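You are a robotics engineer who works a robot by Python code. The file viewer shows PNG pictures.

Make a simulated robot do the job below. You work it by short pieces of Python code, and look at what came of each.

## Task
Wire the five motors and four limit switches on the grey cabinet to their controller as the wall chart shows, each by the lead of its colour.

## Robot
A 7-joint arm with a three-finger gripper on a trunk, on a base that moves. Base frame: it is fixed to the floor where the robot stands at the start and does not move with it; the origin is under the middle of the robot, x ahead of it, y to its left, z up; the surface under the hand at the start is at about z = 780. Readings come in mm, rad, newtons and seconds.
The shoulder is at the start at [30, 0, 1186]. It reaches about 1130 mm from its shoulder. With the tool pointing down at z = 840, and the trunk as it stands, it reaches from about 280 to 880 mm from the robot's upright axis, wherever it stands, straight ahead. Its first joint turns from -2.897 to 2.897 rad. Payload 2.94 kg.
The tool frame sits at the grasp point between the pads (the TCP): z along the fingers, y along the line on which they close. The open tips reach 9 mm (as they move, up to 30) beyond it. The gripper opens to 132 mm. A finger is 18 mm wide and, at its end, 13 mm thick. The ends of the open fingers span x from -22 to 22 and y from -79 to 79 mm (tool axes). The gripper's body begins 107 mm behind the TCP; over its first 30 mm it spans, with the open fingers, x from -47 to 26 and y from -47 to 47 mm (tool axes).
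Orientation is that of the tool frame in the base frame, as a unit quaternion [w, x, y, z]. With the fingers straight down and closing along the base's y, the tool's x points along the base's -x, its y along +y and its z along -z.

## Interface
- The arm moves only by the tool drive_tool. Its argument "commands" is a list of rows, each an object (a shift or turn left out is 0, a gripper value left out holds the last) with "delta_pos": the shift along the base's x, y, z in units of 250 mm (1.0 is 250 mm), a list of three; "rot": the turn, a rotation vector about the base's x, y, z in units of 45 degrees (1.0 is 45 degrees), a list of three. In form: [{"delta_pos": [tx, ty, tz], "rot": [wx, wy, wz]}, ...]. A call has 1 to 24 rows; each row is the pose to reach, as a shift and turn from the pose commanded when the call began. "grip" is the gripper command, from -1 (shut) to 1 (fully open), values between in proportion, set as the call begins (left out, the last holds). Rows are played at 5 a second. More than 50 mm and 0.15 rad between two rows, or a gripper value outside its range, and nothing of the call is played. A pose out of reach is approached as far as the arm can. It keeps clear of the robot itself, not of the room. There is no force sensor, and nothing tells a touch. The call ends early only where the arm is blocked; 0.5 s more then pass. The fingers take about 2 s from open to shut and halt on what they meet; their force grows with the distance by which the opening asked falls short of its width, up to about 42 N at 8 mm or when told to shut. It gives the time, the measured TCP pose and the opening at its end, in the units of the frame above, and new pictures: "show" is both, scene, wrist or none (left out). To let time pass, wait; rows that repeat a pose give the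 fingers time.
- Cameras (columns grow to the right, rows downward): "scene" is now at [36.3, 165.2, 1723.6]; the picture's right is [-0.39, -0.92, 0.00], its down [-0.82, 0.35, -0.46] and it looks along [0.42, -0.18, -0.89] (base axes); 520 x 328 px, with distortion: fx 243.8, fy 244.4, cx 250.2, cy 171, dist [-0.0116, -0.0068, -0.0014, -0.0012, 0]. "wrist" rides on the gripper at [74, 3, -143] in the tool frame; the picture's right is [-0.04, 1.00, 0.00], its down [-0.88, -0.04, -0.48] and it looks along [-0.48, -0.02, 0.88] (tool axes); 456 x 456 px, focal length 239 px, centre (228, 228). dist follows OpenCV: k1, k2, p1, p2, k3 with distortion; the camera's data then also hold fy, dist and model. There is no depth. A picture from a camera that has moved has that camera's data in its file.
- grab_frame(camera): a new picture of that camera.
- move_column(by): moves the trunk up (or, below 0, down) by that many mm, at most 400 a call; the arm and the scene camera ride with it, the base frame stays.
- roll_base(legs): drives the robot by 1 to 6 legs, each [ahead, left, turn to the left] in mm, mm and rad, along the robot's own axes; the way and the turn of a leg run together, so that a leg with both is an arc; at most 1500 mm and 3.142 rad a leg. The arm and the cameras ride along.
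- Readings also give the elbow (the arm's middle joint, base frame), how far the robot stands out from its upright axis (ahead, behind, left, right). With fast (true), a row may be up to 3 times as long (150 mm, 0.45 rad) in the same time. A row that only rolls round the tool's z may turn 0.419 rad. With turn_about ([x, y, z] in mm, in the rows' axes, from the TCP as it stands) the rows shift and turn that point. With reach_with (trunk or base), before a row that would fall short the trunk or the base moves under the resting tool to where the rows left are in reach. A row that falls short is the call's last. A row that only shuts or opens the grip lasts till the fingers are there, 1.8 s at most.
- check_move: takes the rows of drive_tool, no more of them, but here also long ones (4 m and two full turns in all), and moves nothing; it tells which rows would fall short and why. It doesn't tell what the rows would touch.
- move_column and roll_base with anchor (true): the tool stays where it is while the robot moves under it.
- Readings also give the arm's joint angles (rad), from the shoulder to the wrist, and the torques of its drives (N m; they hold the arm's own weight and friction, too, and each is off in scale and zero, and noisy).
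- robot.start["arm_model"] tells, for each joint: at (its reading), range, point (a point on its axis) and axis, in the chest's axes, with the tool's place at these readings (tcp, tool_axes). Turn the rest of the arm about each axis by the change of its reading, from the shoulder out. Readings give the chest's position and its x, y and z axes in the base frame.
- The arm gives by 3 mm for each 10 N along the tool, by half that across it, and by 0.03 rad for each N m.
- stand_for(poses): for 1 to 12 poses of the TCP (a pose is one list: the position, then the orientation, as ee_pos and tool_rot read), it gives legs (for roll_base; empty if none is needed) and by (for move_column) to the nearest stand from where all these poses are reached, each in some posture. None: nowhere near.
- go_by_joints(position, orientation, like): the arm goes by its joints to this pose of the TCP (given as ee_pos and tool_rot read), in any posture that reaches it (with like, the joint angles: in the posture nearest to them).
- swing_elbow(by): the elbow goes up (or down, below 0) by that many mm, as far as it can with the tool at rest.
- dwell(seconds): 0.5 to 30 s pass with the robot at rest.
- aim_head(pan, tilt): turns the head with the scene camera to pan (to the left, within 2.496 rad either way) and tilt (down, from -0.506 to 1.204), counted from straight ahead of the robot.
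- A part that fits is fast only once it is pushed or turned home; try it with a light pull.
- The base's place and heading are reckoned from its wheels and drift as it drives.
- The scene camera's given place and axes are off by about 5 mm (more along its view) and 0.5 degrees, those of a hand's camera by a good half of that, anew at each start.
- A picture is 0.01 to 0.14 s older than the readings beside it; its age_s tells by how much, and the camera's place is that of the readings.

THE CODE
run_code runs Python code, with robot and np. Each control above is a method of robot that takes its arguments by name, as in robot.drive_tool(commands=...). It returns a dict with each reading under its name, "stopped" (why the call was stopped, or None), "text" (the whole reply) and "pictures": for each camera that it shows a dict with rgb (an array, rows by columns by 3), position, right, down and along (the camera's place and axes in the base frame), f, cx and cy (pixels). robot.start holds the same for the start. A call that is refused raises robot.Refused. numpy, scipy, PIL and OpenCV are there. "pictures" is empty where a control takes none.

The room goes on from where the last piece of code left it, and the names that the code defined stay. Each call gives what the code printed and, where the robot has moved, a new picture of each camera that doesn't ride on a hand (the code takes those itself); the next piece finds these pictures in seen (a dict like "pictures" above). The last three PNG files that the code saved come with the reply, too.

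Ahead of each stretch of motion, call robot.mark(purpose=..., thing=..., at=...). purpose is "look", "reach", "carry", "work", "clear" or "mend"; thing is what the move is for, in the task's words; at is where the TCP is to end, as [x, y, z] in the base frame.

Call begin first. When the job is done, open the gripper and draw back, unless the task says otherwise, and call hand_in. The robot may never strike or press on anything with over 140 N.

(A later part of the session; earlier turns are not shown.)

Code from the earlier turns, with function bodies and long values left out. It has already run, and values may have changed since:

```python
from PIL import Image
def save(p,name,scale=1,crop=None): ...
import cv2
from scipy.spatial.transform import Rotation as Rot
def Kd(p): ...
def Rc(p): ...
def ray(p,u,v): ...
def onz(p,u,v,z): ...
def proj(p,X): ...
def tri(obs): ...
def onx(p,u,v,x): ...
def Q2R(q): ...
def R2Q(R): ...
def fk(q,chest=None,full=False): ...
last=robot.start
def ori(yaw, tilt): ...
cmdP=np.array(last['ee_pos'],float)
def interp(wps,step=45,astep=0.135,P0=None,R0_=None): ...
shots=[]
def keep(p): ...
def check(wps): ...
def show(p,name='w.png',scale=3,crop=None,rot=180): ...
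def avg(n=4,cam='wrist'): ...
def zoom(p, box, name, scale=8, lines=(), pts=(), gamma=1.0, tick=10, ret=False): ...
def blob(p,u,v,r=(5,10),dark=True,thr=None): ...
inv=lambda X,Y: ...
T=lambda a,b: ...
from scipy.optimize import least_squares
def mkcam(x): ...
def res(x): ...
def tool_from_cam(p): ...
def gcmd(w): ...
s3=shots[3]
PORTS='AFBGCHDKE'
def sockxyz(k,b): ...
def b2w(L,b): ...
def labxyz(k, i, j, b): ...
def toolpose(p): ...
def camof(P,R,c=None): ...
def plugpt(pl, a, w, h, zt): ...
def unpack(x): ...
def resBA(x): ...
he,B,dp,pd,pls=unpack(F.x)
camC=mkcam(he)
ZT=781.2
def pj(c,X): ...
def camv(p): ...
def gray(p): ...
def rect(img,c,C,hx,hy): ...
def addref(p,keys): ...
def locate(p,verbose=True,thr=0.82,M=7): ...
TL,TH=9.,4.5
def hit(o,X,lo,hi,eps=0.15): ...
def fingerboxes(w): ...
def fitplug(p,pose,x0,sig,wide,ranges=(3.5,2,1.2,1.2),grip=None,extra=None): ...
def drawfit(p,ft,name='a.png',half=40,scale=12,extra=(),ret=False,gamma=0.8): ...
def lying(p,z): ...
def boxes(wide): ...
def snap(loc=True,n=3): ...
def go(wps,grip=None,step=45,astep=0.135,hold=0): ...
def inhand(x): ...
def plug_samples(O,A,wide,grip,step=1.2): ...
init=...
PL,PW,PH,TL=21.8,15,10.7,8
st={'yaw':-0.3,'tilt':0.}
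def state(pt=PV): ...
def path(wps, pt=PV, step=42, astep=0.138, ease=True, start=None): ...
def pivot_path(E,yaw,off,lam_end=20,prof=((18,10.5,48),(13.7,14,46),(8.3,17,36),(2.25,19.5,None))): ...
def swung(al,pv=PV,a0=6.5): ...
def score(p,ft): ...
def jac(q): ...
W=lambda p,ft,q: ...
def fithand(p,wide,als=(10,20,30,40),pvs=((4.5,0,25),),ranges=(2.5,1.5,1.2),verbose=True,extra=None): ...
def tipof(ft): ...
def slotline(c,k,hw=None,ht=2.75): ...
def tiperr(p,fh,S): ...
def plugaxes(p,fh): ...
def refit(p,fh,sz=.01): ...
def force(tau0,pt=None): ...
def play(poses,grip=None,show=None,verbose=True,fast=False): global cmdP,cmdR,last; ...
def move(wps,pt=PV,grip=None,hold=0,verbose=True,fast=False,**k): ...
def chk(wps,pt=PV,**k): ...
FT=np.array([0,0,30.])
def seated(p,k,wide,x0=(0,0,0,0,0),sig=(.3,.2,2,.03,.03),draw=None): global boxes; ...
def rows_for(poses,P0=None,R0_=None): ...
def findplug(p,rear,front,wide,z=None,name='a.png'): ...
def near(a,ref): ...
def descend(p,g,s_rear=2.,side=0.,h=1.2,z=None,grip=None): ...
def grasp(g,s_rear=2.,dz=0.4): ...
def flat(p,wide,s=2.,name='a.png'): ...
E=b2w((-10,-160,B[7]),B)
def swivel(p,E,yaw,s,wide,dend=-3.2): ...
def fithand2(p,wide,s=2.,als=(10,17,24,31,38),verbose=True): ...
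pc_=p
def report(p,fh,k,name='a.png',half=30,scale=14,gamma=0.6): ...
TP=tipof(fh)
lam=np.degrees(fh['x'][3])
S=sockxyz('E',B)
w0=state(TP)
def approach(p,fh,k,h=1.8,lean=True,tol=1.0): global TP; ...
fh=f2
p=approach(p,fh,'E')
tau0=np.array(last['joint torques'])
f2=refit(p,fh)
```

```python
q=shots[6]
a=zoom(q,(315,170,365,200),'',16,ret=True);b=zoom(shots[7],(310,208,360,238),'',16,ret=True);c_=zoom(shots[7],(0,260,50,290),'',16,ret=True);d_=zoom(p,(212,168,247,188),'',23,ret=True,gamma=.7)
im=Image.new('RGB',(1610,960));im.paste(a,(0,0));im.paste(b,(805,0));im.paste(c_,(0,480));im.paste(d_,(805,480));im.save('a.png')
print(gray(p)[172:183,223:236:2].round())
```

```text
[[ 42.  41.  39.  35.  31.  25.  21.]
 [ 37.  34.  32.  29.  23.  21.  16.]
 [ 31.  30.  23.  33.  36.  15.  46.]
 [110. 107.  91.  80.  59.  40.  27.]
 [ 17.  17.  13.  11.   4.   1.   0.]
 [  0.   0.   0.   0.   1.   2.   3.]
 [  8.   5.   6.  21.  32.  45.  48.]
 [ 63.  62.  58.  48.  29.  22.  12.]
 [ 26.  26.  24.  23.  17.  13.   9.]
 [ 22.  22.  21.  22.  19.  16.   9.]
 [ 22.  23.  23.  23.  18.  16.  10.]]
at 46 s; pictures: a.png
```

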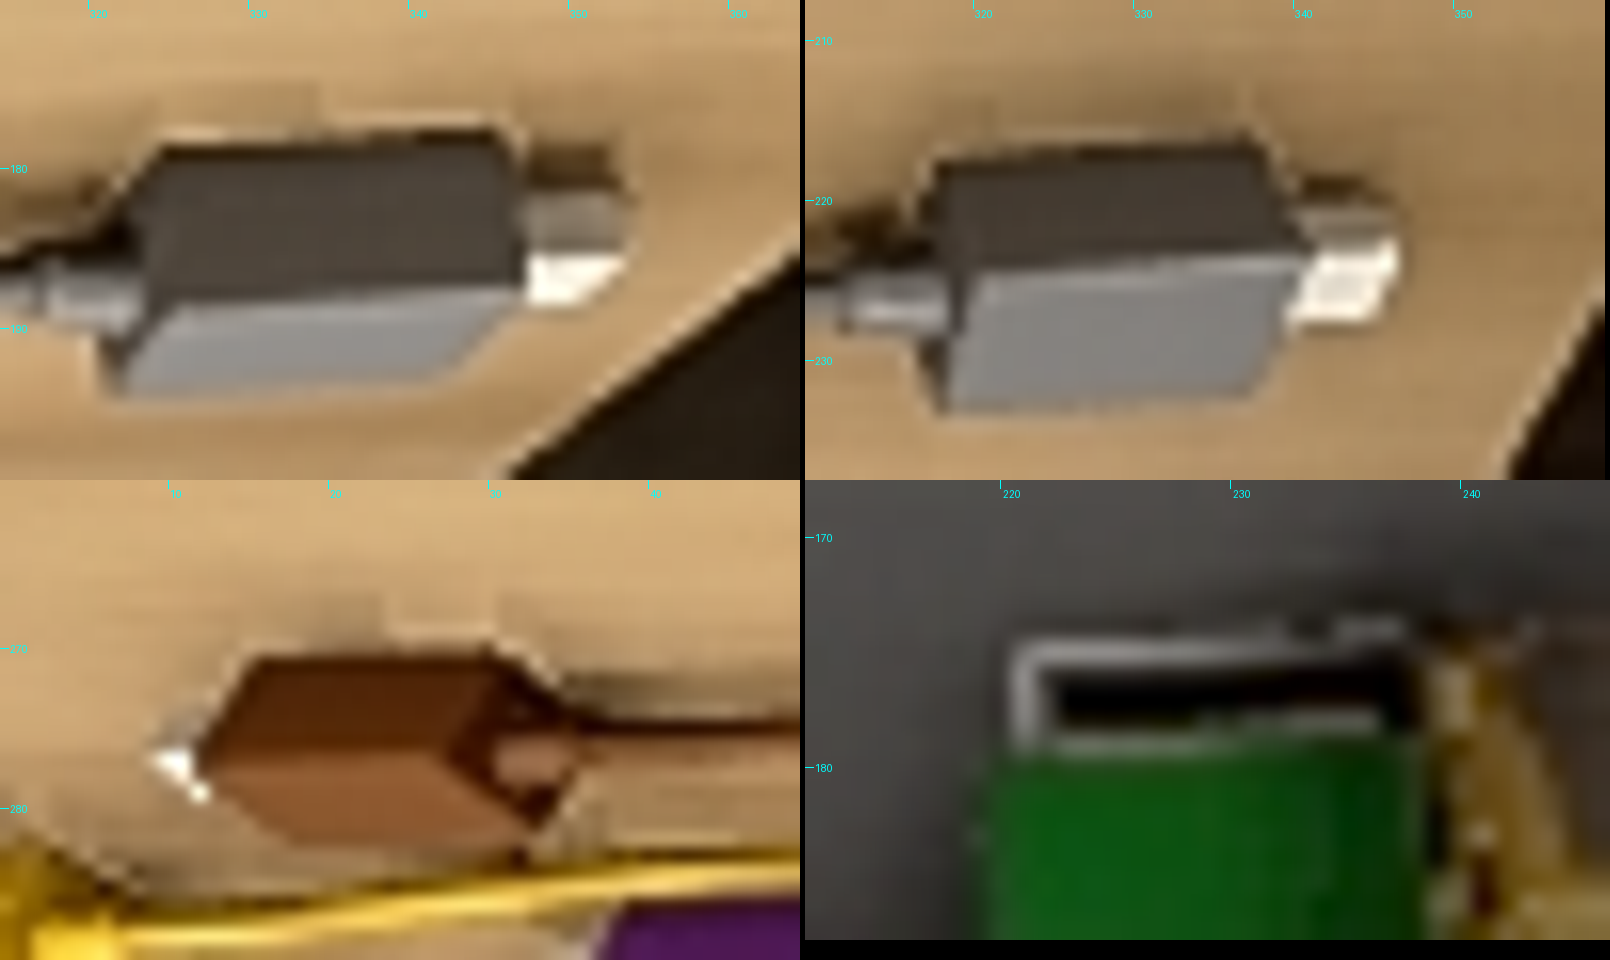

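```python
def lyingH(p):
    P,R=p['Pv'],p['Rv'];Rm=R.as_matrix()
    def pose(x):
        A=Rot.from_euler('z',x[2]).as_matrix();return Rm.T@(np.array([x[0],x[1],ZT+x[3]+PH/2])-P),Rm.T@A
    return pose
idx={id(s):i for i,s in enumerate(shots)}
print(len(shots),[ (i,round(s['grip'])) for i,s in enumerate(shots)])
data=[(s3,lyingH(s3),list(v[:3])+[0],[3,3,.1,.5],v[3]) for v in init.values()]
data+=[(shots[6],lyingH(shots[6]),[325,-74.5,np.pi,0],[3,3,.1,1],False),(shots[7],lyingH(shots[7]),[325,-74.5,np.pi,0],[3,3,.1,1],False),(shots[8],lyingH(shots[8]),[325,-74.5,np.pi,0],[3,3,.1,1],False),
 (shots[18],lyingH(shots[18]),[684.6,-257.8,np.radians(76),0],[3,3,.1,1],True),(shots[19],lyingH(shots[19]),[684.6,-257.8,np.radians(76),0],[3,3,.1,1],True),
 (shots[9],inhand,[0.5,0.4,20,np.radians(22.3),0,0],[2,1,.5,.1,.02,.03],True),(shots[10],inhand,[0.5,0.4,20,np.radians(22.3),0,0],[2,1,.5,.1,.02,.03],True)]
# per-edge mean residuals (mm, outward positive) tell the size errors
def edge_res(p,g):
    img=np.sqrt(p['rgb'].astype(np.float32)/255);O,A=g['O'],g['A'];pts,dirs,ids=plug_samples(O,A,g['wide'],p['grip'])
    uv=pj(camC,pts@A.T+O);t=pj(camC,(pts+dirs*.5)@A.T+O)-uv;t/=np.linalg.norm(t,axis=1)[:,None];n=np.c_[-t[:,1],t[:,0]]
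    s=np.arange(-1.8,1.81,.1);q=(uv[:,None]+s[None,:,None]*n[:,None]).astype(np.float32);v=cv2.remap(img,q[...,0],q[...,1],cv2.INTER_CUBIC)
    gr=np.linalg.norm(v[:,10:]-v[:,:-10],axis=2);j=gr.argmax(1);ok=(j>0)&(j<gr.shape[1]-1)&(gr.max(1)>.1)
    return pts[ok],ids[ok],(uv+s[5:-5][j][:,None]*n)[ok],n[ok]
for it in range(3):
    G=[fitplug(d[0],d[1],d[2],np.array(d[3],float),d[4],ranges=(3,1.8,1.2)) for d in data];ER=[edge_res(d[0],g) for d,g in zip(data,G)]
    ns=np.cumsum([6]+[len(d[2]) for d in data])
    def rs(x):
        dL,dW,dH,dTL,dTH,dTW=x[:6];o=[x[:6]/.5]
        for i,(d,(pts,ids,tg,n)) in enumerate(zip(data,ER)):
            y=x[ns[i]:ns[i+1]];O,A=d[1](y);q=pts.copy();b=ids[:,0]==0
            q[b,0]*=1+dL/PL;q[b,1]*=1+dW/PW;q[b,2]*=1+dH/PH
            q[~b,0]=PL+dL+(pts[~b,0]-PL)*(1+dTL/TL);q[~b,2]*=1+dTH/TH;q[~b,1]+=np.sign(q[~b,1])*dTW/2*(ids[~b,1]==0)
            e=((pj(camC,q@A.T+O)-tg)*n).sum(1)/.35;o+=[np.sign(e)*np.sqrt(2*np.log1p(e**2/2))*.6,(y-np.array(d[2]))/np.array(d[3])]
        return np.concatenate(o)
    ff=least_squares(rs,np.r_[np.zeros(6),np.concatenate([g['x'] for g in G])],x_scale='jac');d=ff.x[:6]
    PL+=d[0];PW+=d[1];PH+=d[2];TL+=d[3];TH+=d[4];print(PL,PW,PH,TL,TH,d[5],[round(g['rms'],2) for g in G])
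print(G[-1]['x'],np.degrees(G[-1]['x'][3]))
for al in (10,13,16):
    g=fitplug(p,inhand,[5.1,-.3,22.7,np.radians(al),0,0],np.array([1.5,1,.01,.1,.02,.03]),True,grip=15,ranges=(1.5,1.2));print(g['x'],np.degrees(g['x'][3]),g['rms'],tiperr(p,g,S))
report(p,g,'E')
```

```text
24 [(0, 132), (1, 132), (2, 28), (3, 24), (4, 24), (5, 15), (6, 15), (7, 15), (8, 15), (9, 15), (10, 15), (11, 15), (12, 15), (13, 15), (14, 15), (15, 15), (16, 15), (17, 19), (18, 25), (19, 25), (20, 15), (21, 15), (22, 15), (23, 15)]
21.798115378060647 14.978812918438392 10.872578981778654 7.763946427719459 4.285880624393421 0.40692246507033863 [np.float64(0.23), np.float64(0.21), np.float64(0.18), np.float64(0.2), np.float64(0.25), np.float64(0.18), np.float64(0.17), np.float64(0.2), np.float64(0.26), np.float64(0.4), np.float64(0.24), np.float64(0.2)]
21.843309292454386 14.968743946837304 10.883097362677567 7.671725019430249 4.283791137769508 0.4040810084651601 [np.float64(0.27), np.float64(0.21), np.float64(0.2), np.float64(0.19), np.float64(0.29), np.float64(0.19), np.float64(0.18), np.float64(0.17), np.float64(0.25), np.float64(0.34), np.float64(0.23), np.float64(0.25)]
21.836593085052346 14.960926336175175 10.881210782224986 7.668502253605432 4.302065544412554 0.4086572622067342 [np.float64(0.25), np.float64(0.23), np.float64(0.2), np.float64(0.2), np.float64(0.29), np.float64(0.19), np.float64(0.19), np.float64(0.18), np.float64(0.26), np.float64(0.34), np.float64(0.23), np.float64(0.22)]
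[ 0.28  0.4  19.94  0.43  0.    0.02] 24.35165753985729
[ 5.12 -0.34 22.7   0.22 -0.   -0.01] 12.447364043804033 0.3360482298923909 [-0.24 -0.53  1.99]
[ 5.11 -0.32 22.7   0.22  0.   -0.  ] 12.581978013633181 0.20911399287610544 [-0.63 -0.46  1.98]
[ 4.57 -0.34 22.7   0.31 -0.   -0.01] 17.717967413184624 0.23627769002257737 [-0.43  1.65  2.14]
E tip err [-0.43  1.65  2.14] axis tilt [0.52 2.86] yaw 0.2
at 46 s; pictures: a.png
```

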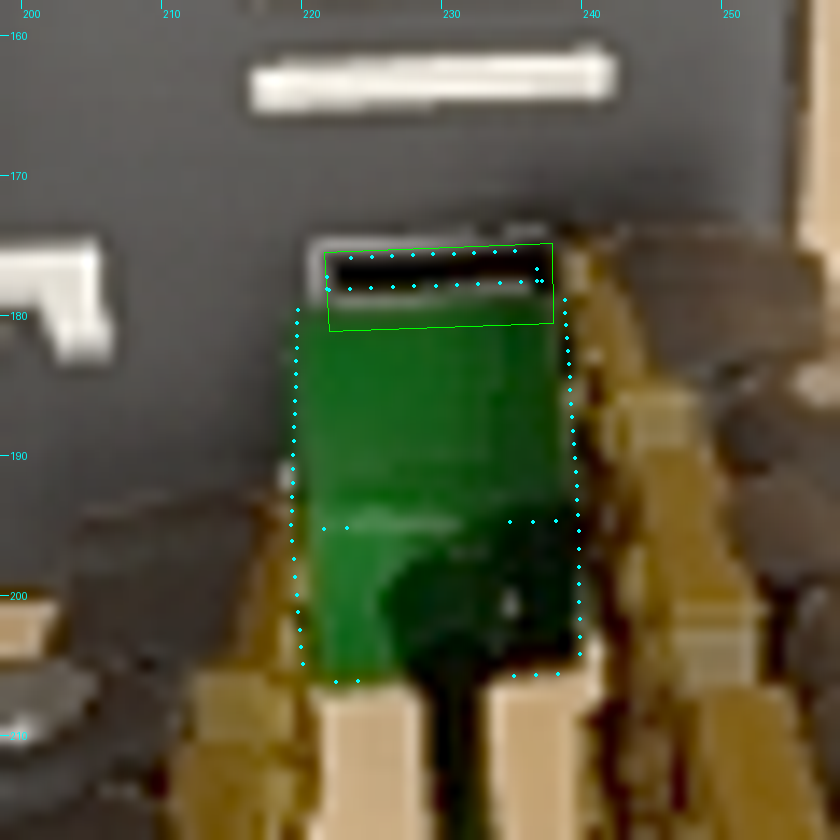

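```python
def boxes(wide): return [(np.array([0,-PW/2,-PH/2]),np.array([PL,PW/2,PH/2])),(np.array([PL,-(6.3 if wide else 3.7),-TH/2]),np.array([PL+TL,(6.3 if wide else 3.7),TH/2]))]
fh=fitplug(p,inhand,[5.1,-.3,22.7,np.radians(12.5),0,0],np.array([1.5,1,.01,.1,.02,.03]),True,grip=15,ranges=(1.2,1.2));TP=tipof(fh);print(tiperr(p,fh,S))
def enter(p,fh,k,depth=6.,extra=(0,0)):
    global TP,tau0
    TP=tipof(fh);e=tiperr(p,fh,sockxyz(k,B));w0=state(TP);tau0=np.array(last['joint torques'])
    d=np.array([-e[0]+extra[0],-e[1]+extra[1],0,0,0])
    move([w0+d+[0,0,-.15*e[2],0,0],w0+d+[0,0,-e[2]-depth,0,0]],pt=TP,step=2.2,ease=False,verbose=False)
    q=snap();report(q,fh,k);print('F',force(tau0));return q
def push(fh,k,d):
    move([state(TP)+np.r_[d,0,0]],pt=TP,step=3,ease=False,verbose=False)
    q=snap();report(q,fh,k);print('F',force(tau0));return q
robot.mark(purpose='work',thing='green lead, push the plug into port E',at=[357,-522,882])
p=enter(p,fh,'E')
```

```text
[-0.75 -0.46  1.98]
located n 16 med px 0.08 P [ 358.12 -521.79  886.88] vs read [ 0.84 -0.31  0.55] [-0.05  0.06  0.01] sd [0.08 0.1  0.18] vs cmd [-0.62 -0.64  5.35] [ 0.01 -0.05  0.23]
E tip err [ 0.47 -0.06 -3.14] axis tilt [-0.23 -2.36] yaw -0.1
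F [-0.47  2.46 10.38]
at 47 s; pictures: scene, a.png
```

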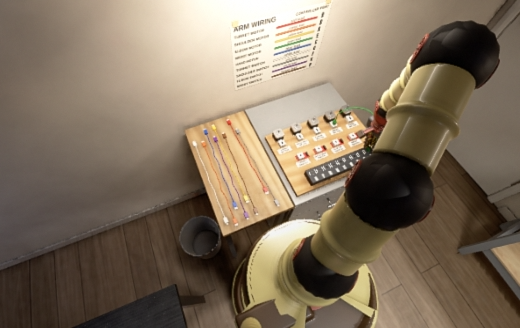

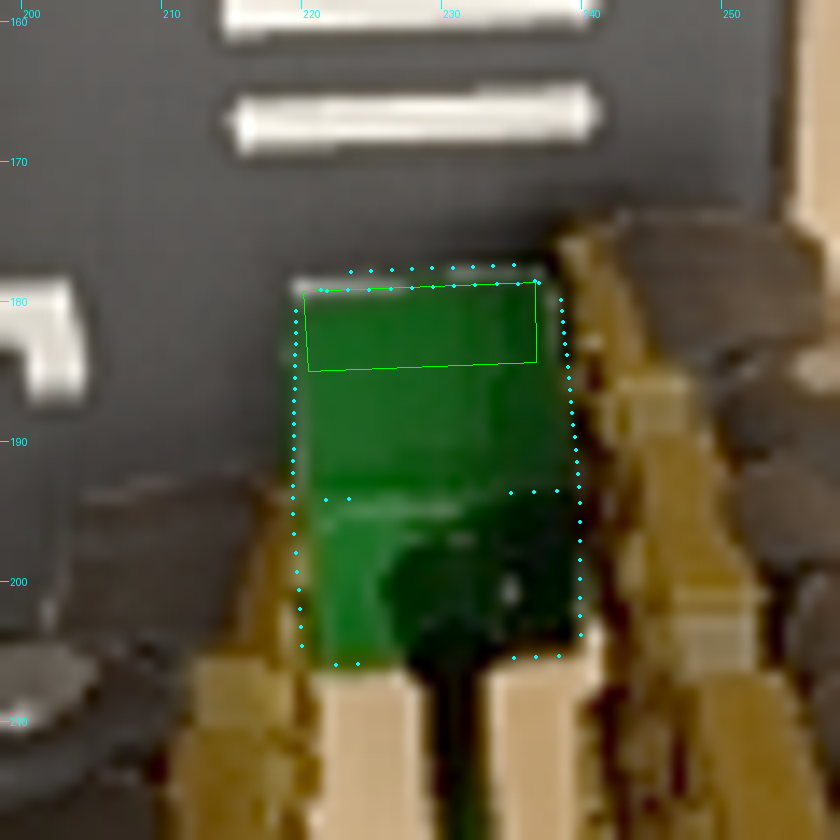

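```python
p=push(fh,'E',[-0.2,0,-8])
```

```text
located n 16 med px 0.07 P [ 357.88 -521.69  882.48] vs read [1.01 0.88 1.19] [-0.03 -0.01 -0.  ] sd [0.08 0.09 0.17] vs cmd [-0.66 -0.54  8.95] [-0.15 -0.32  0.22]
E tip err [ 0.48 -0.12 -7.53] axis tilt [ 0.04 -2.53] yaw -0.1
F [-1.24  1.51 15.84]
at 48 s; pictures: scene, a.png
```

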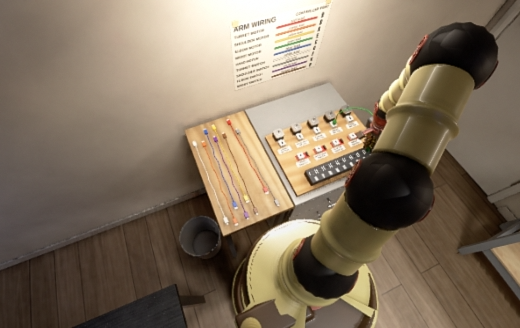

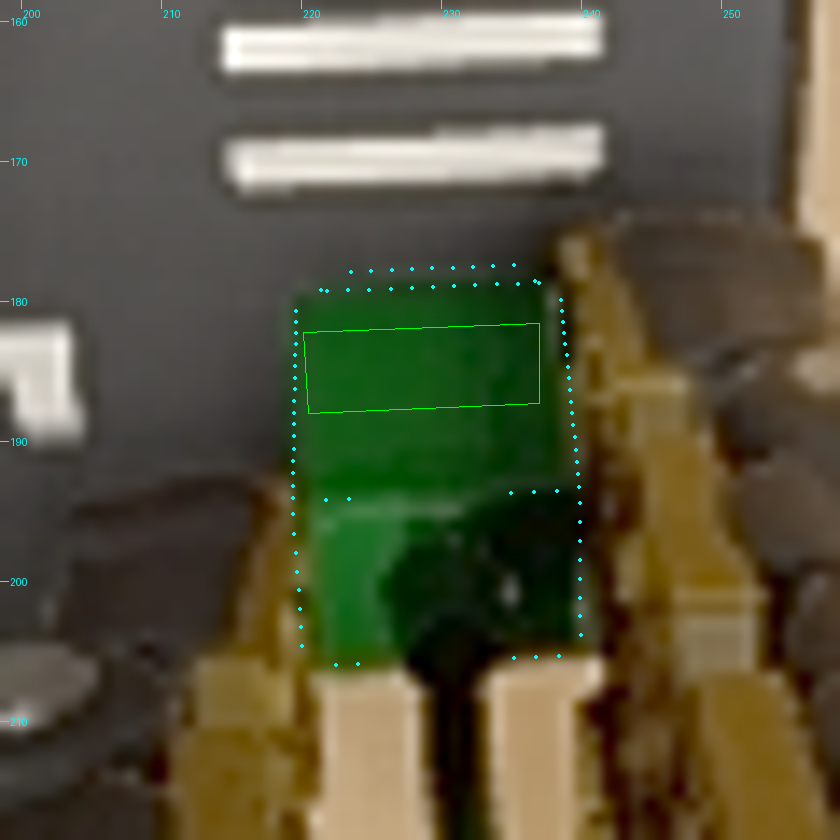

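```python
def finish(p,fh,k,free_dz,more=2.5,openw=21.,up=45):
    e0=tiperr(p,fh,sockxyz(k,B))
    if more:
        p=push(fh,k,[0,0,-more]);e0=tiperr(p,fh,sockxyz(k,B))
    dz=(p['Pv']-p['cmdP'])[2]-free_dz
    q=push(fh,k,[0,0,dz+2.]);e1=tiperr(q,fh,sockxyz(k,B))
    if e1[2]>e0[2]+.8 or e0[2]>-6.4: print('NOT HOME?');return q
    robot.mark(purpose='clear',thing='plug seated in '+k,at=list(cmdP+[0,0,up]))
    fr=-np.array([np.cos(np.radians(st['yaw'])),np.sin(np.radians(st['yaw'])),0])
    sx=-.6 if k[0]=='m' else 0
    move([state(FT)+[sx,0,-1,0,0]],pt=FT,grip=gcmd(openw),hold=2,verbose=False)
    w0=state(FT)
    move([w0+np.r_[fr*1.5+[sx,0,12],0,0],w0+np.r_[fr*9+[sx,0,up],0,0]],pt=FT,step=22)
    q=snap();seated(q,k,fh['wide'],draw='b.png');show(q);return q
p=finish(p,fh,'E',2.5)
```

```text
located n 16 med px 0.08 P [ 357.84 -521.74  882.31] vs read [1.08 0.56 1.34] [-0.09 -0.07 -0.01] sd [0.08 0.09 0.18] vs cmd [-0.7  -0.59 11.28] [-0.1  -0.15  0.19]
E tip err [ 0.28 -0.11 -7.7 ] axis tilt [-0.14 -2.47] yaw -0.1
F [-3.56  2.   20.46]
located n 16 med px 0.08 P [ 357.8  -521.84  882.31] vs read [0.57 0.01 0.97] [-0.06  0.01 -0.11] sd [0.08 0.09 0.18] vs cmd [-0.74 -0.69  0.5 ] [ 0.03 -0.09  0.21]
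E tip err [ 0.19 -0.1  -7.71] axis tilt [-0.19 -2.35] yaw -0.1
F [ 0.42 -0.92 -2.88]
t 52.1 pos [356.8, -511.3, 926.0] err [-1.72  0.85  0.19] rot [-0.   -0.12  0.24] grip 21.3 q [0.937, 0.356, 0.565, 1.63, -0.391, 0.401, 0.974] trunk -261.0
located n 18 med px 0.07 P [ 357.38 -511.8   927.05] vs read [ 0.3  -0.37  0.54] [-0.01 -0.02 -0.05] sd [0.14 0.16 0.19] vs cmd [-1.14  0.35  1.24] [ 0.07 -0.12  0.19]
E seat offset [ 0.26  0.01 -1.06] tilt [ 1.35 -0.31] sd [0.22 0.2  0.53] rms 0.28
at 52 s; pictures: scene, a.png, b.png, w.png
```

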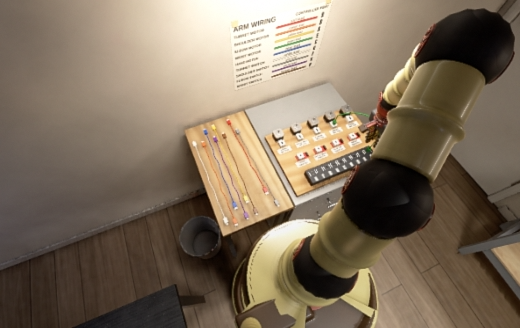

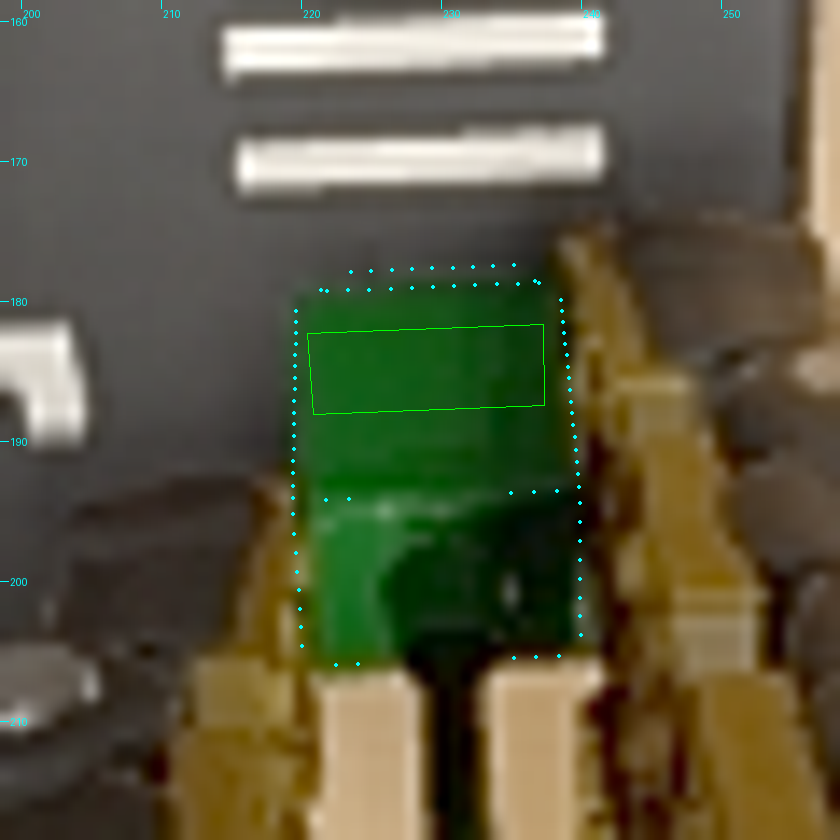

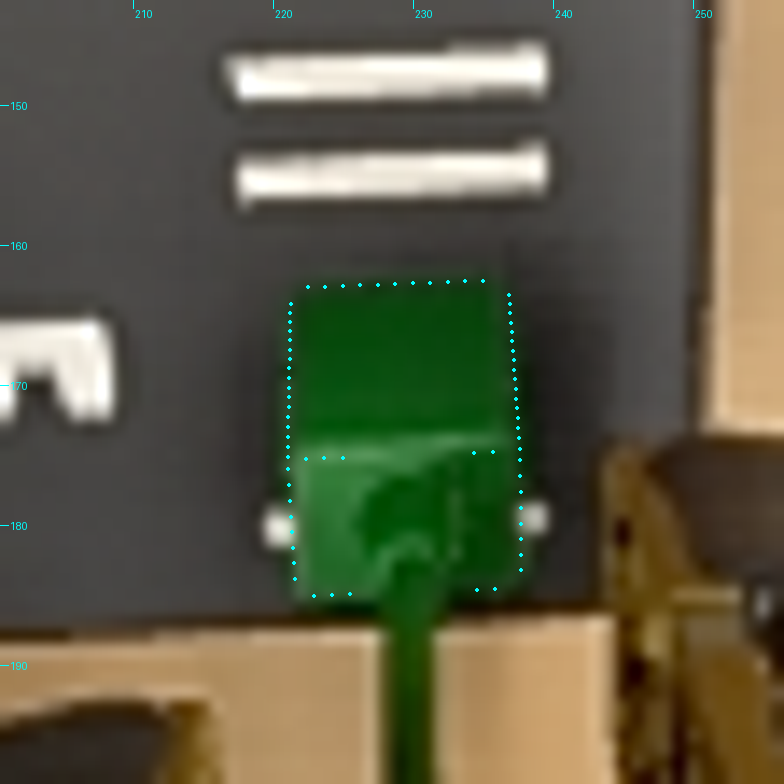

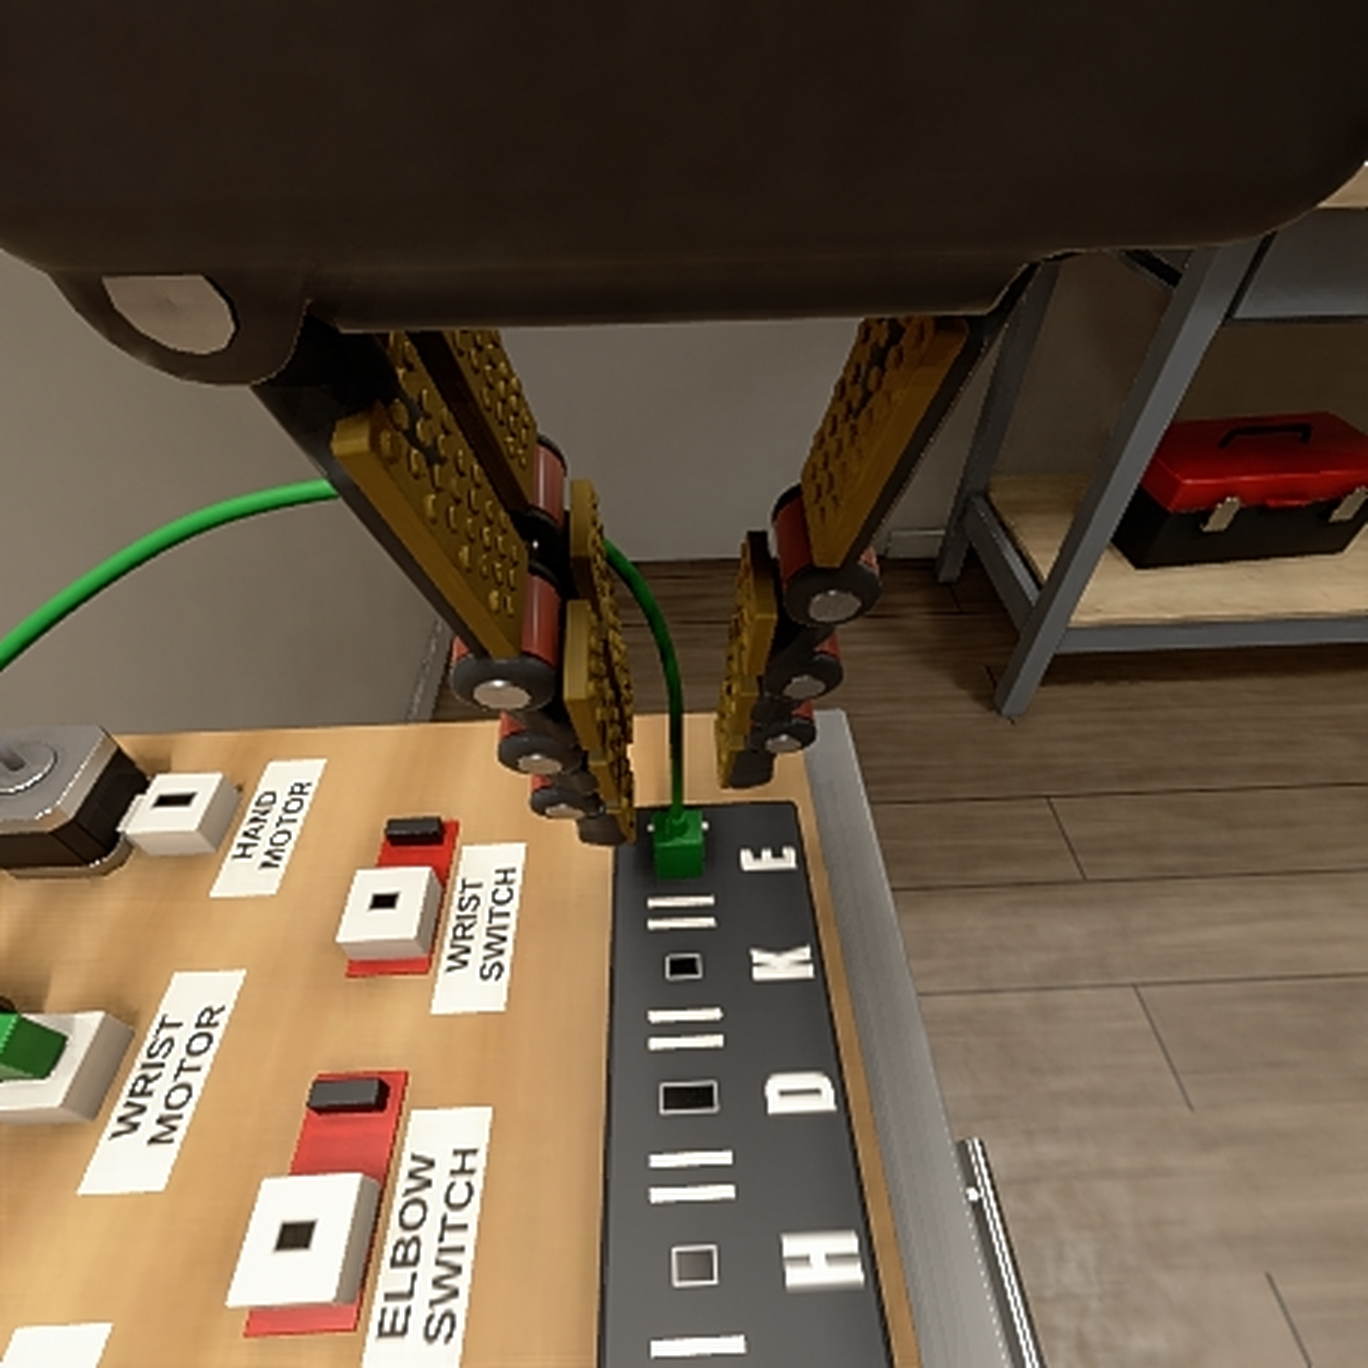

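```python
from scipy.optimize import minimize
LEADS={'red':('m1','B'),'orange':('m2','D'),'yellow':('m3','A'),'green':('m4','E'),'blue':('m5','C'),'white':('s1','G'),'grey':('s2','F'),'purple':('s3','K'),'brown':('s4','H')}
def arch(n,L=345,N=24):
    a,b=[sockxyz(k,B)+[0,0,28] for k in LEADS[n]];d=b-a;sp=np.hypot(*d[:2]);l=L/N
    f=lambda t:np.sum(np.diff(np.r_[np.pi/2,t,-np.pi/2])**2)
    r=minimize(f,np.linspace(1.4,-1.4,N),constraints={'type':'eq','fun':lambda t:[l*np.cos(t).sum()-sp,l*np.sin(t).sum()-d[2]]})
    u=np.r_[0,np.cumsum(l*np.cos(r.x))];z=np.r_[0,np.cumsum(l*np.sin(r.x))]
    return np.r_[[a-[0,0,14]],a+np.c_[u*d[0]/sp,u*d[1]/sp,z],[b-[0,0,14]]]
AR={n:arch(n) for n in LEADS};print({n:round(a[:,2].max()) for n,a in AR.items()})
GB=[((-23,-26,-40),(23,26,30)),((-23,-42,-107),(23,42,-40)),((-47,-47,-400),(26,47,-107)),((26,-22,-400),(95,22,-132))]
def pen(k,yaw,n,lam=14):
    R=ori(yaw,lam);P=sockxyz(k,B)+[0,0,22]-R.apply([4.5,0,22.3]);X=AR[n];m=0
    def inside(X):
        Y=R.inv().apply(X-P);return np.any([np.all((Y>lo)&(Y<hi),1) for lo,hi in GB],0)
    dirs=np.array([(0,0,-1),(1,0,0),(-1,0,0),(0,1,0),(0,-1,0),(.7,0,-.7),(0,.7,-.7),(0,-.7,-.7)])
    best=200
    for dv in dirs:
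        for t in range(0,best,3):
            if not inside(X+dv*t).any(): best=t;break
    return best
PEN={(k,y,n):pen(k,y,n) for m in LEADS for k in LEADS[m] for y in(90,-90) for n in LEADS if n!=m}
import functools
rest=[n for n in LEADS if n!='green']
def cst(k,done): return min((sum(PEN[k,y,n]**2 for n in done),y) for y in(-90,90))
@functools.lru_cache(None)
def best(done):
    if len(done)==9: return [(0,())]
    o=[]
    for n in rest:
        if n in done: continue
        c=sum(cst(k,done)[0] for k in LEADS[n])
        o+=[(c+c2,(n,)+s) for c2,s in best(frozenset(done|{n}))]
    return sorted(o)[:400]
def detail(seq):
    done={'green'}
    for n in seq:
        print('  ',n,[(k,cst(k,done)[1],{m:PEN[k,cst(k,done)[1],m] for m in done if PEN[k,cst(k,done)[1],m]}) for k in LEADS[n]]);done.add(n)
res_=best(frozenset({'green'}))
for c,s in res_[:12]: print(c,s)
detail(res_[0][1])
for first in rest: print(first,sum(cst(k,{'green'})[0] for k in LEADS[first])+best(frozenset({'green',first}))[0][0],best(frozenset({'green',first}))[0][1])
sc=avg(3,'scene');zoom(sc,(270,70,400,190),'a.png',8,lines=[proj(sc,AR['green'])])
zoom(p,(150,100,456,330),'b.png',4,lines=[pj(camv(p),AR['green'][8:])])
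```

```text
{'red': 968, 'orange': 955, 'yellow': 962, 'green': 978, 'blue': 947, 'white': 992, 'grey': 997, 'purple': 997, 'brown': 992}
45 ('white', 'red', 'grey', 'orange', 'purple', 'brown', 'blue', 'yellow')
45 ('white', 'red', 'grey', 'orange', 'purple', 'brown', 'yellow', 'blue')
45 ('white', 'red', 'grey', 'orange', 'purple', 'yellow', 'brown', 'blue')
45 ('white', 'red', 'grey', 'orange', 'yellow', 'purple', 'brown', 'blue')
45 ('white', 'red', 'grey', 'yellow', 'orange', 'purple', 'brown', 'blue')
54 ('white', 'red', 'grey', 'purple', 'orange', 'brown', 'blue', 'yellow')
54 ('white', 'red', 'grey', 'purple', 'orange', 'brown', 'yellow', 'blue')
54 ('white', 'red', 'grey', 'purple', 'orange', 'yellow', 'brown', 'blue')
54 ('white', 'red', 'grey', 'purple', 'yellow', 'orange', 'brown', 'blue')
54 ('white', 'red', 'grey', 'yellow', 'purple', 'orange', 'brown', 'blue')
90 ('purple', 'white', 'red', 'grey', 'orange', 'brown', 'blue', 'yellow')
90 ('purple', 'white', 'red', 'grey', 'orange', 'brown', 'yellow', 'blue')
   white [('s1', -90, {}), ('G', -90, {})]
   red [('m1', -90, {}), ('B', -90, {'white': 3})]
   grey [('s2', 90, {}), ('F', -90, {})]
   orange [('m2', -90, {}), ('D', -90, {})]
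   purple [('s3', 90, {}), ('K', -90, {})]
   brown [('s4', 90, {}), ('H', -90, {'orange': 6})]
   blue [('m5', -90, {}), ('C', -90, {})]
   yellow [('m3', -90, {}), ('A', -90, {})]
red 261 ('grey', 'orange', 'purple', 'brown', 'blue', 'white', 'yellow')
orange 270 ('purple', 'brown', 'blue', 'red', 'grey', 'white', 'yellow')
yellow 306 ('grey', 'orange', 'purple', 'brown', 'blue', 'red', 'white')
blue 360 ('purple', 'white', 'red', 'grey', 'orange', 'brown', 'yellow')
white 45 ('red', 'grey', 'orange', 'purple', 'brown', 'blue', 'yellow')
grey 270 ('orange', 'purple', 'brown', 'blue', 'red', 'white', 'yellow')
purple 90 ('white', 'red', 'grey', 'orange', 'brown', 'blue', 'yellow')
brown 684 ('white', 'red', 'grey', 'orange', 'purple', 'blue', 'yellow')
at 52 s; pictures: a.png, b.png
```

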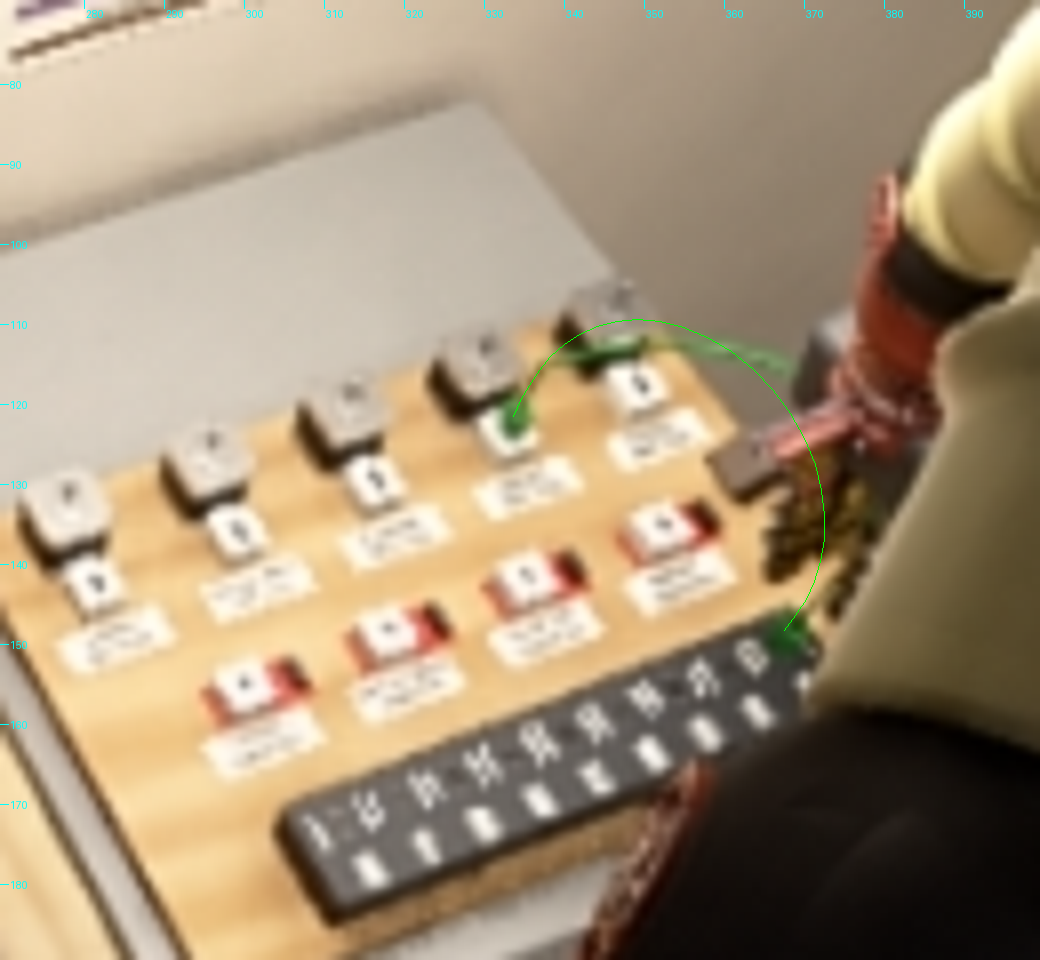

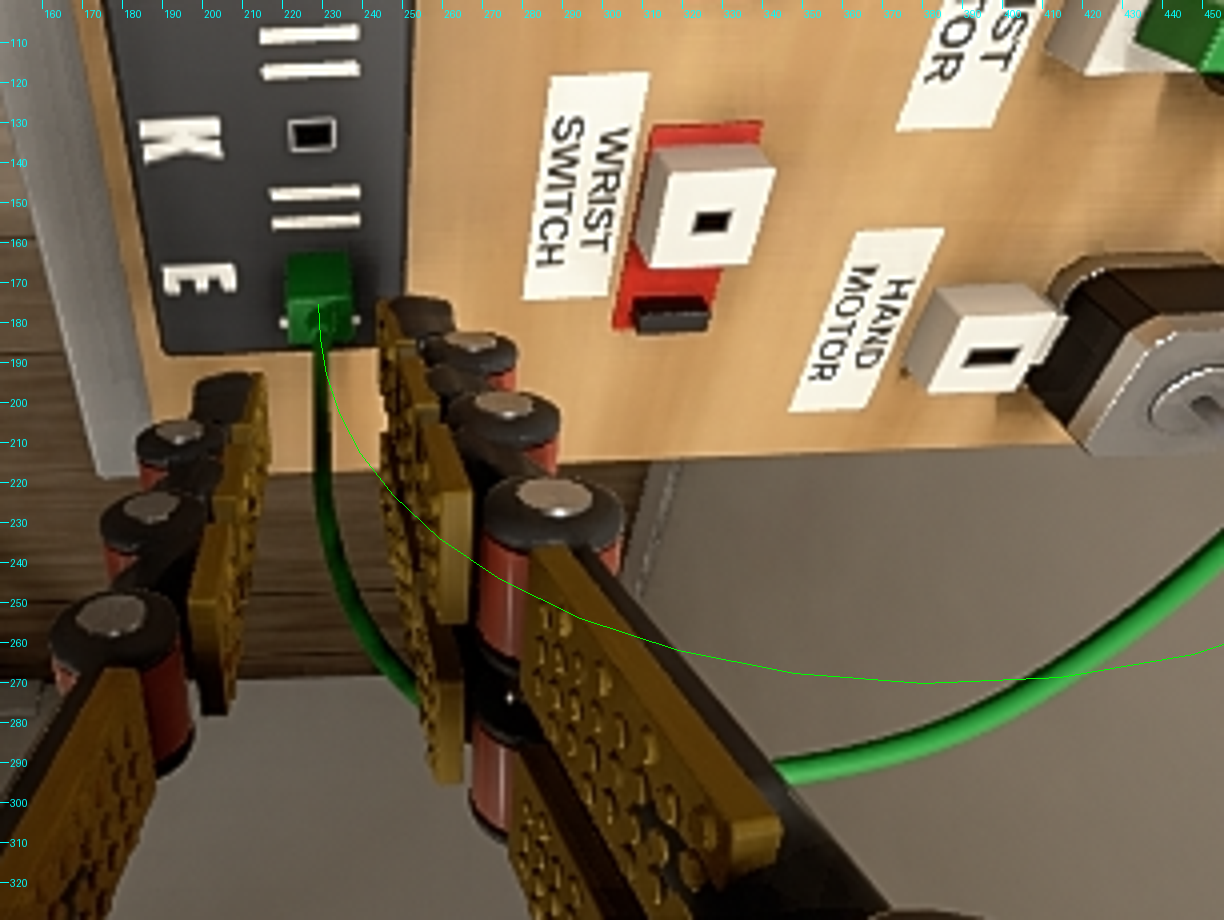

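```python
def leaned(n,deg):
    X=AR[n].copy();a,b=X[1],X[-2];d=(b-a);d[2]=0;d/=np.linalg.norm(d);s=np.array([-d[1],d[0],0]);s*=-np.sign(s[1])
    h=np.clip(X[:,2]-np.interp(np.arange(len(X)),[0,len(X)-1],[a[2],b[2]]),0,None);th=np.radians(deg)*np.clip(h/100,0,1)**.6
    return X+s*(h*np.sin(th))[:,None]-np.array([0,0,1])*(h*(1-np.cos(th)))[:,None]
AR0=dict(AR);PENs=[PEN]
for deg in (30,60):
    L_={n:leaned(n,deg) for n in LEADS};AR=L_
    PENs.append({(k,y,n):pen(k,y,n) for m in LEADS for k in LEADS[m] for y in(90,-90) for n in LEADS if n!=m});AR=AR0
PEN={k:int(np.sqrt(np.mean([P_[k]**2 for P_ in PENs]))) for k in PEN}
def cst(k,done): return min((sum(PEN[k,y,n]**2 for n in done)+(0 if y==-90 else 60),y) for y in((-90,) if k in PORTS else (-90,90)))
best.cache_clear();res_=best(frozenset({'green'}))
for c,s in res_[:10]: print(c,s)
detail(res_[0][1])
def tot(seq):
    d={'green'};c=0
    for n in seq: c+=sum(cst(k,d)[0] for k in LEADS[n]);d.add(n)
    return c
for s in [('grey','red','brown','yellow','purple','blue','orange','white'),('brown','purple','blue','orange','yellow','grey','white','red'),('purple','brown','blue','orange','grey','yellow','white','red')]: print(tot(s),s);detail(s)
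```

```text
1608 ('purple', 'orange', 'brown', 'blue', 'white', 'red', 'grey', 'yellow')
1777 ('purple', 'orange', 'brown', 'white', 'blue', 'red', 'grey', 'yellow')
1777 ('purple', 'orange', 'brown', 'white', 'red', 'blue', 'grey', 'yellow')
1777 ('purple', 'orange', 'white', 'brown', 'blue', 'red', 'grey', 'yellow')
1777 ('purple', 'orange', 'white', 'brown', 'red', 'blue', 'grey', 'yellow')
1777 ('purple', 'orange', 'white', 'red', 'brown', 'blue', 'grey', 'yellow')
1777 ('purple', 'white', 'orange', 'brown', 'blue', 'red', 'grey', 'yellow')
1777 ('purple', 'white', 'orange', 'brown', 'red', 'blue', 'grey', 'yellow')
1777 ('purple', 'white', 'orange', 'red', 'brown', 'blue', 'grey', 'yellow')
1792 ('purple', 'orange', 'brown', 'blue', 'red', 'white', 'grey', 'yellow')
   purple [('s3', -90, {}), ('K', -90, {})]
   orange [('m2', -90, {}), ('D', -90, {'purple': 1})]
   brown [('s4', 90, {'purple': 10, 'green': 13}), ('H', -90, {'orange': 3})]
   blue [('m5', 90, {'green': 8}), ('C', -90, {})]
   white [('s1', -90, {}), ('G', -90, {})]
   red [('m1', -90, {}), ('B', -90, {'white': 1})]
   grey [('s2', -90, {'orange': 1, 'red': 19, 'white': 19}), ('F', -90, {})]
   yellow [('m3', 90, {'orange': 19}), ('A', -90, {})]
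5636 ('grey', 'red', 'brown', 'yellow', 'purple', 'blue', 'orange', 'white')
   grey [('s2', -90, {}), ('F', -90, {})]
   red [('m1', -90, {}), ('B', -90, {'grey': 32})]
   brown [('s4', 90, {'green': 13}), ('H', -90, {'grey': 17})]
   yellow [('m3', -90, {}), ('A', -90, {})]
   purple [('s3', 90, {'brown': 8}), ('K', -90, {'brown': 18})]
   blue [('m5', 90, {'green': 8}), ('C', -90, {'yellow': 6, 'grey': 27})]
   orange [('m2', 90, {'red': 19}), ('D', -90, {'purple': 1, 'brown': 29, 'grey': 5, 'blue': 20})]
   white [('s1', -90, {'red': 8}), ('G', -90, {'yellow': 20, 'red': 11, 'grey': 22})]
5900 ('brown', 'purple', 'blue', 'orange', 'yellow', 'grey', 'white', 'red')
   brown [('s4', 90, {'green': 13}), ('H', -90, {})]
   purple [('s3', -90, {}), ('K', -90, {'brown': 18})]
   blue [('m5', 90, {'green': 8}), ('C', -90, {})]
   orange [('m2', -90, {}), ('D', -90, {'blue': 20, 'brown': 29, 'purple': 1})]
   yellow [('m3', 90, {'orange': 19}), ('A', -90, {})]
   grey [('s2', -90, {'orange': 1, 'yellow': 25}), ('F', -90, {'yellow': 25})]
   white [('s1', -90, {}), ('G', -90, {'yellow': 20, 'grey': 22})]
   red [('m1', -90, {}), ('B', -90, {'yellow': 20, 'grey': 32, 'white': 1})]
4426 ('purple', 'brown', 'blue', 'orange', 'grey', 'yellow', 'white', 'red')
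   purple [('s3', -90, {}), ('K', -90, {})]
   brown [('s4', 90, {'purple': 10, 'green': 13}), ('H', -90, {})]
   blue [('m5', 90, {'green': 8}), ('C', -90, {})]
   orange [('m2', -90, {}), ('D', -90, {'blue': 20, 'purple': 1, 'brown': 29})]
   grey [('s2', -90, {'orange': 1}), ('F', -90, {})]
   yellow [('m3', 90, {'orange': 19}), ('A', -90, {})]
   white [('s1', -90, {}), ('G', -90, {'yellow': 20, 'grey': 22})]
   red [('m1', -90, {}), ('B', -90, {'yellow': 20, 'grey': 32, 'white': 1})]
at 52 s; pictures: none, as the robot has not moved
```

```python
w0=state(FT)
wp=[(w0[0],w0[1]+60,w0[2]+15,-86,13),(355,-200,895,-45,5),(328,45,855,-4,0),(325,63.5,ZT+34,0,0)]
if chk(wp,FT):
    robot.mark(purpose='reach',thing='purple lead, near plug',at=[325,63,812])
    move(wp,FT,grip=gcmd(25))
    p=snap();show(p)
    g=fitplug(p,lying(p,ZT),[322.2,63.6,np.pi,0],np.array([3,3,.1,.7]),False);print(g['x'],g['rms']);drawfit(p,g,'a.png',half=40,scale=9)
    sc=avg(3,'scene');zoom(sc,(270,70,400,190),'b.png',8,lines=[proj(sc,AR['green'])])
```

```text
16 rows: every row is in reach
t 56.5 pos [324.5, 63.5, 847.1] err [-0.5  0.   1.9] rot [-0.11 -0.    0.23] grip 25.1 q [-0.213, 0.141, 0.777, 2.173, -0.005, 0.051, 0.215] trunk -261.0
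located n 1 med px 0.04 P [323.71  63.68 847.04] vs read [-0.52 -0.18 -0.49] [ 0.03  0.03 -0.04] sd [1.17 1.13 0.99] vs cmd [-1.29  0.18  1.84] [-0.06  0.04  0.21]
[322.16  63.17   3.12  -0.07] 0.2881780587006211
at 57 s; pictures: scene, w.png, a.png, b.png
```

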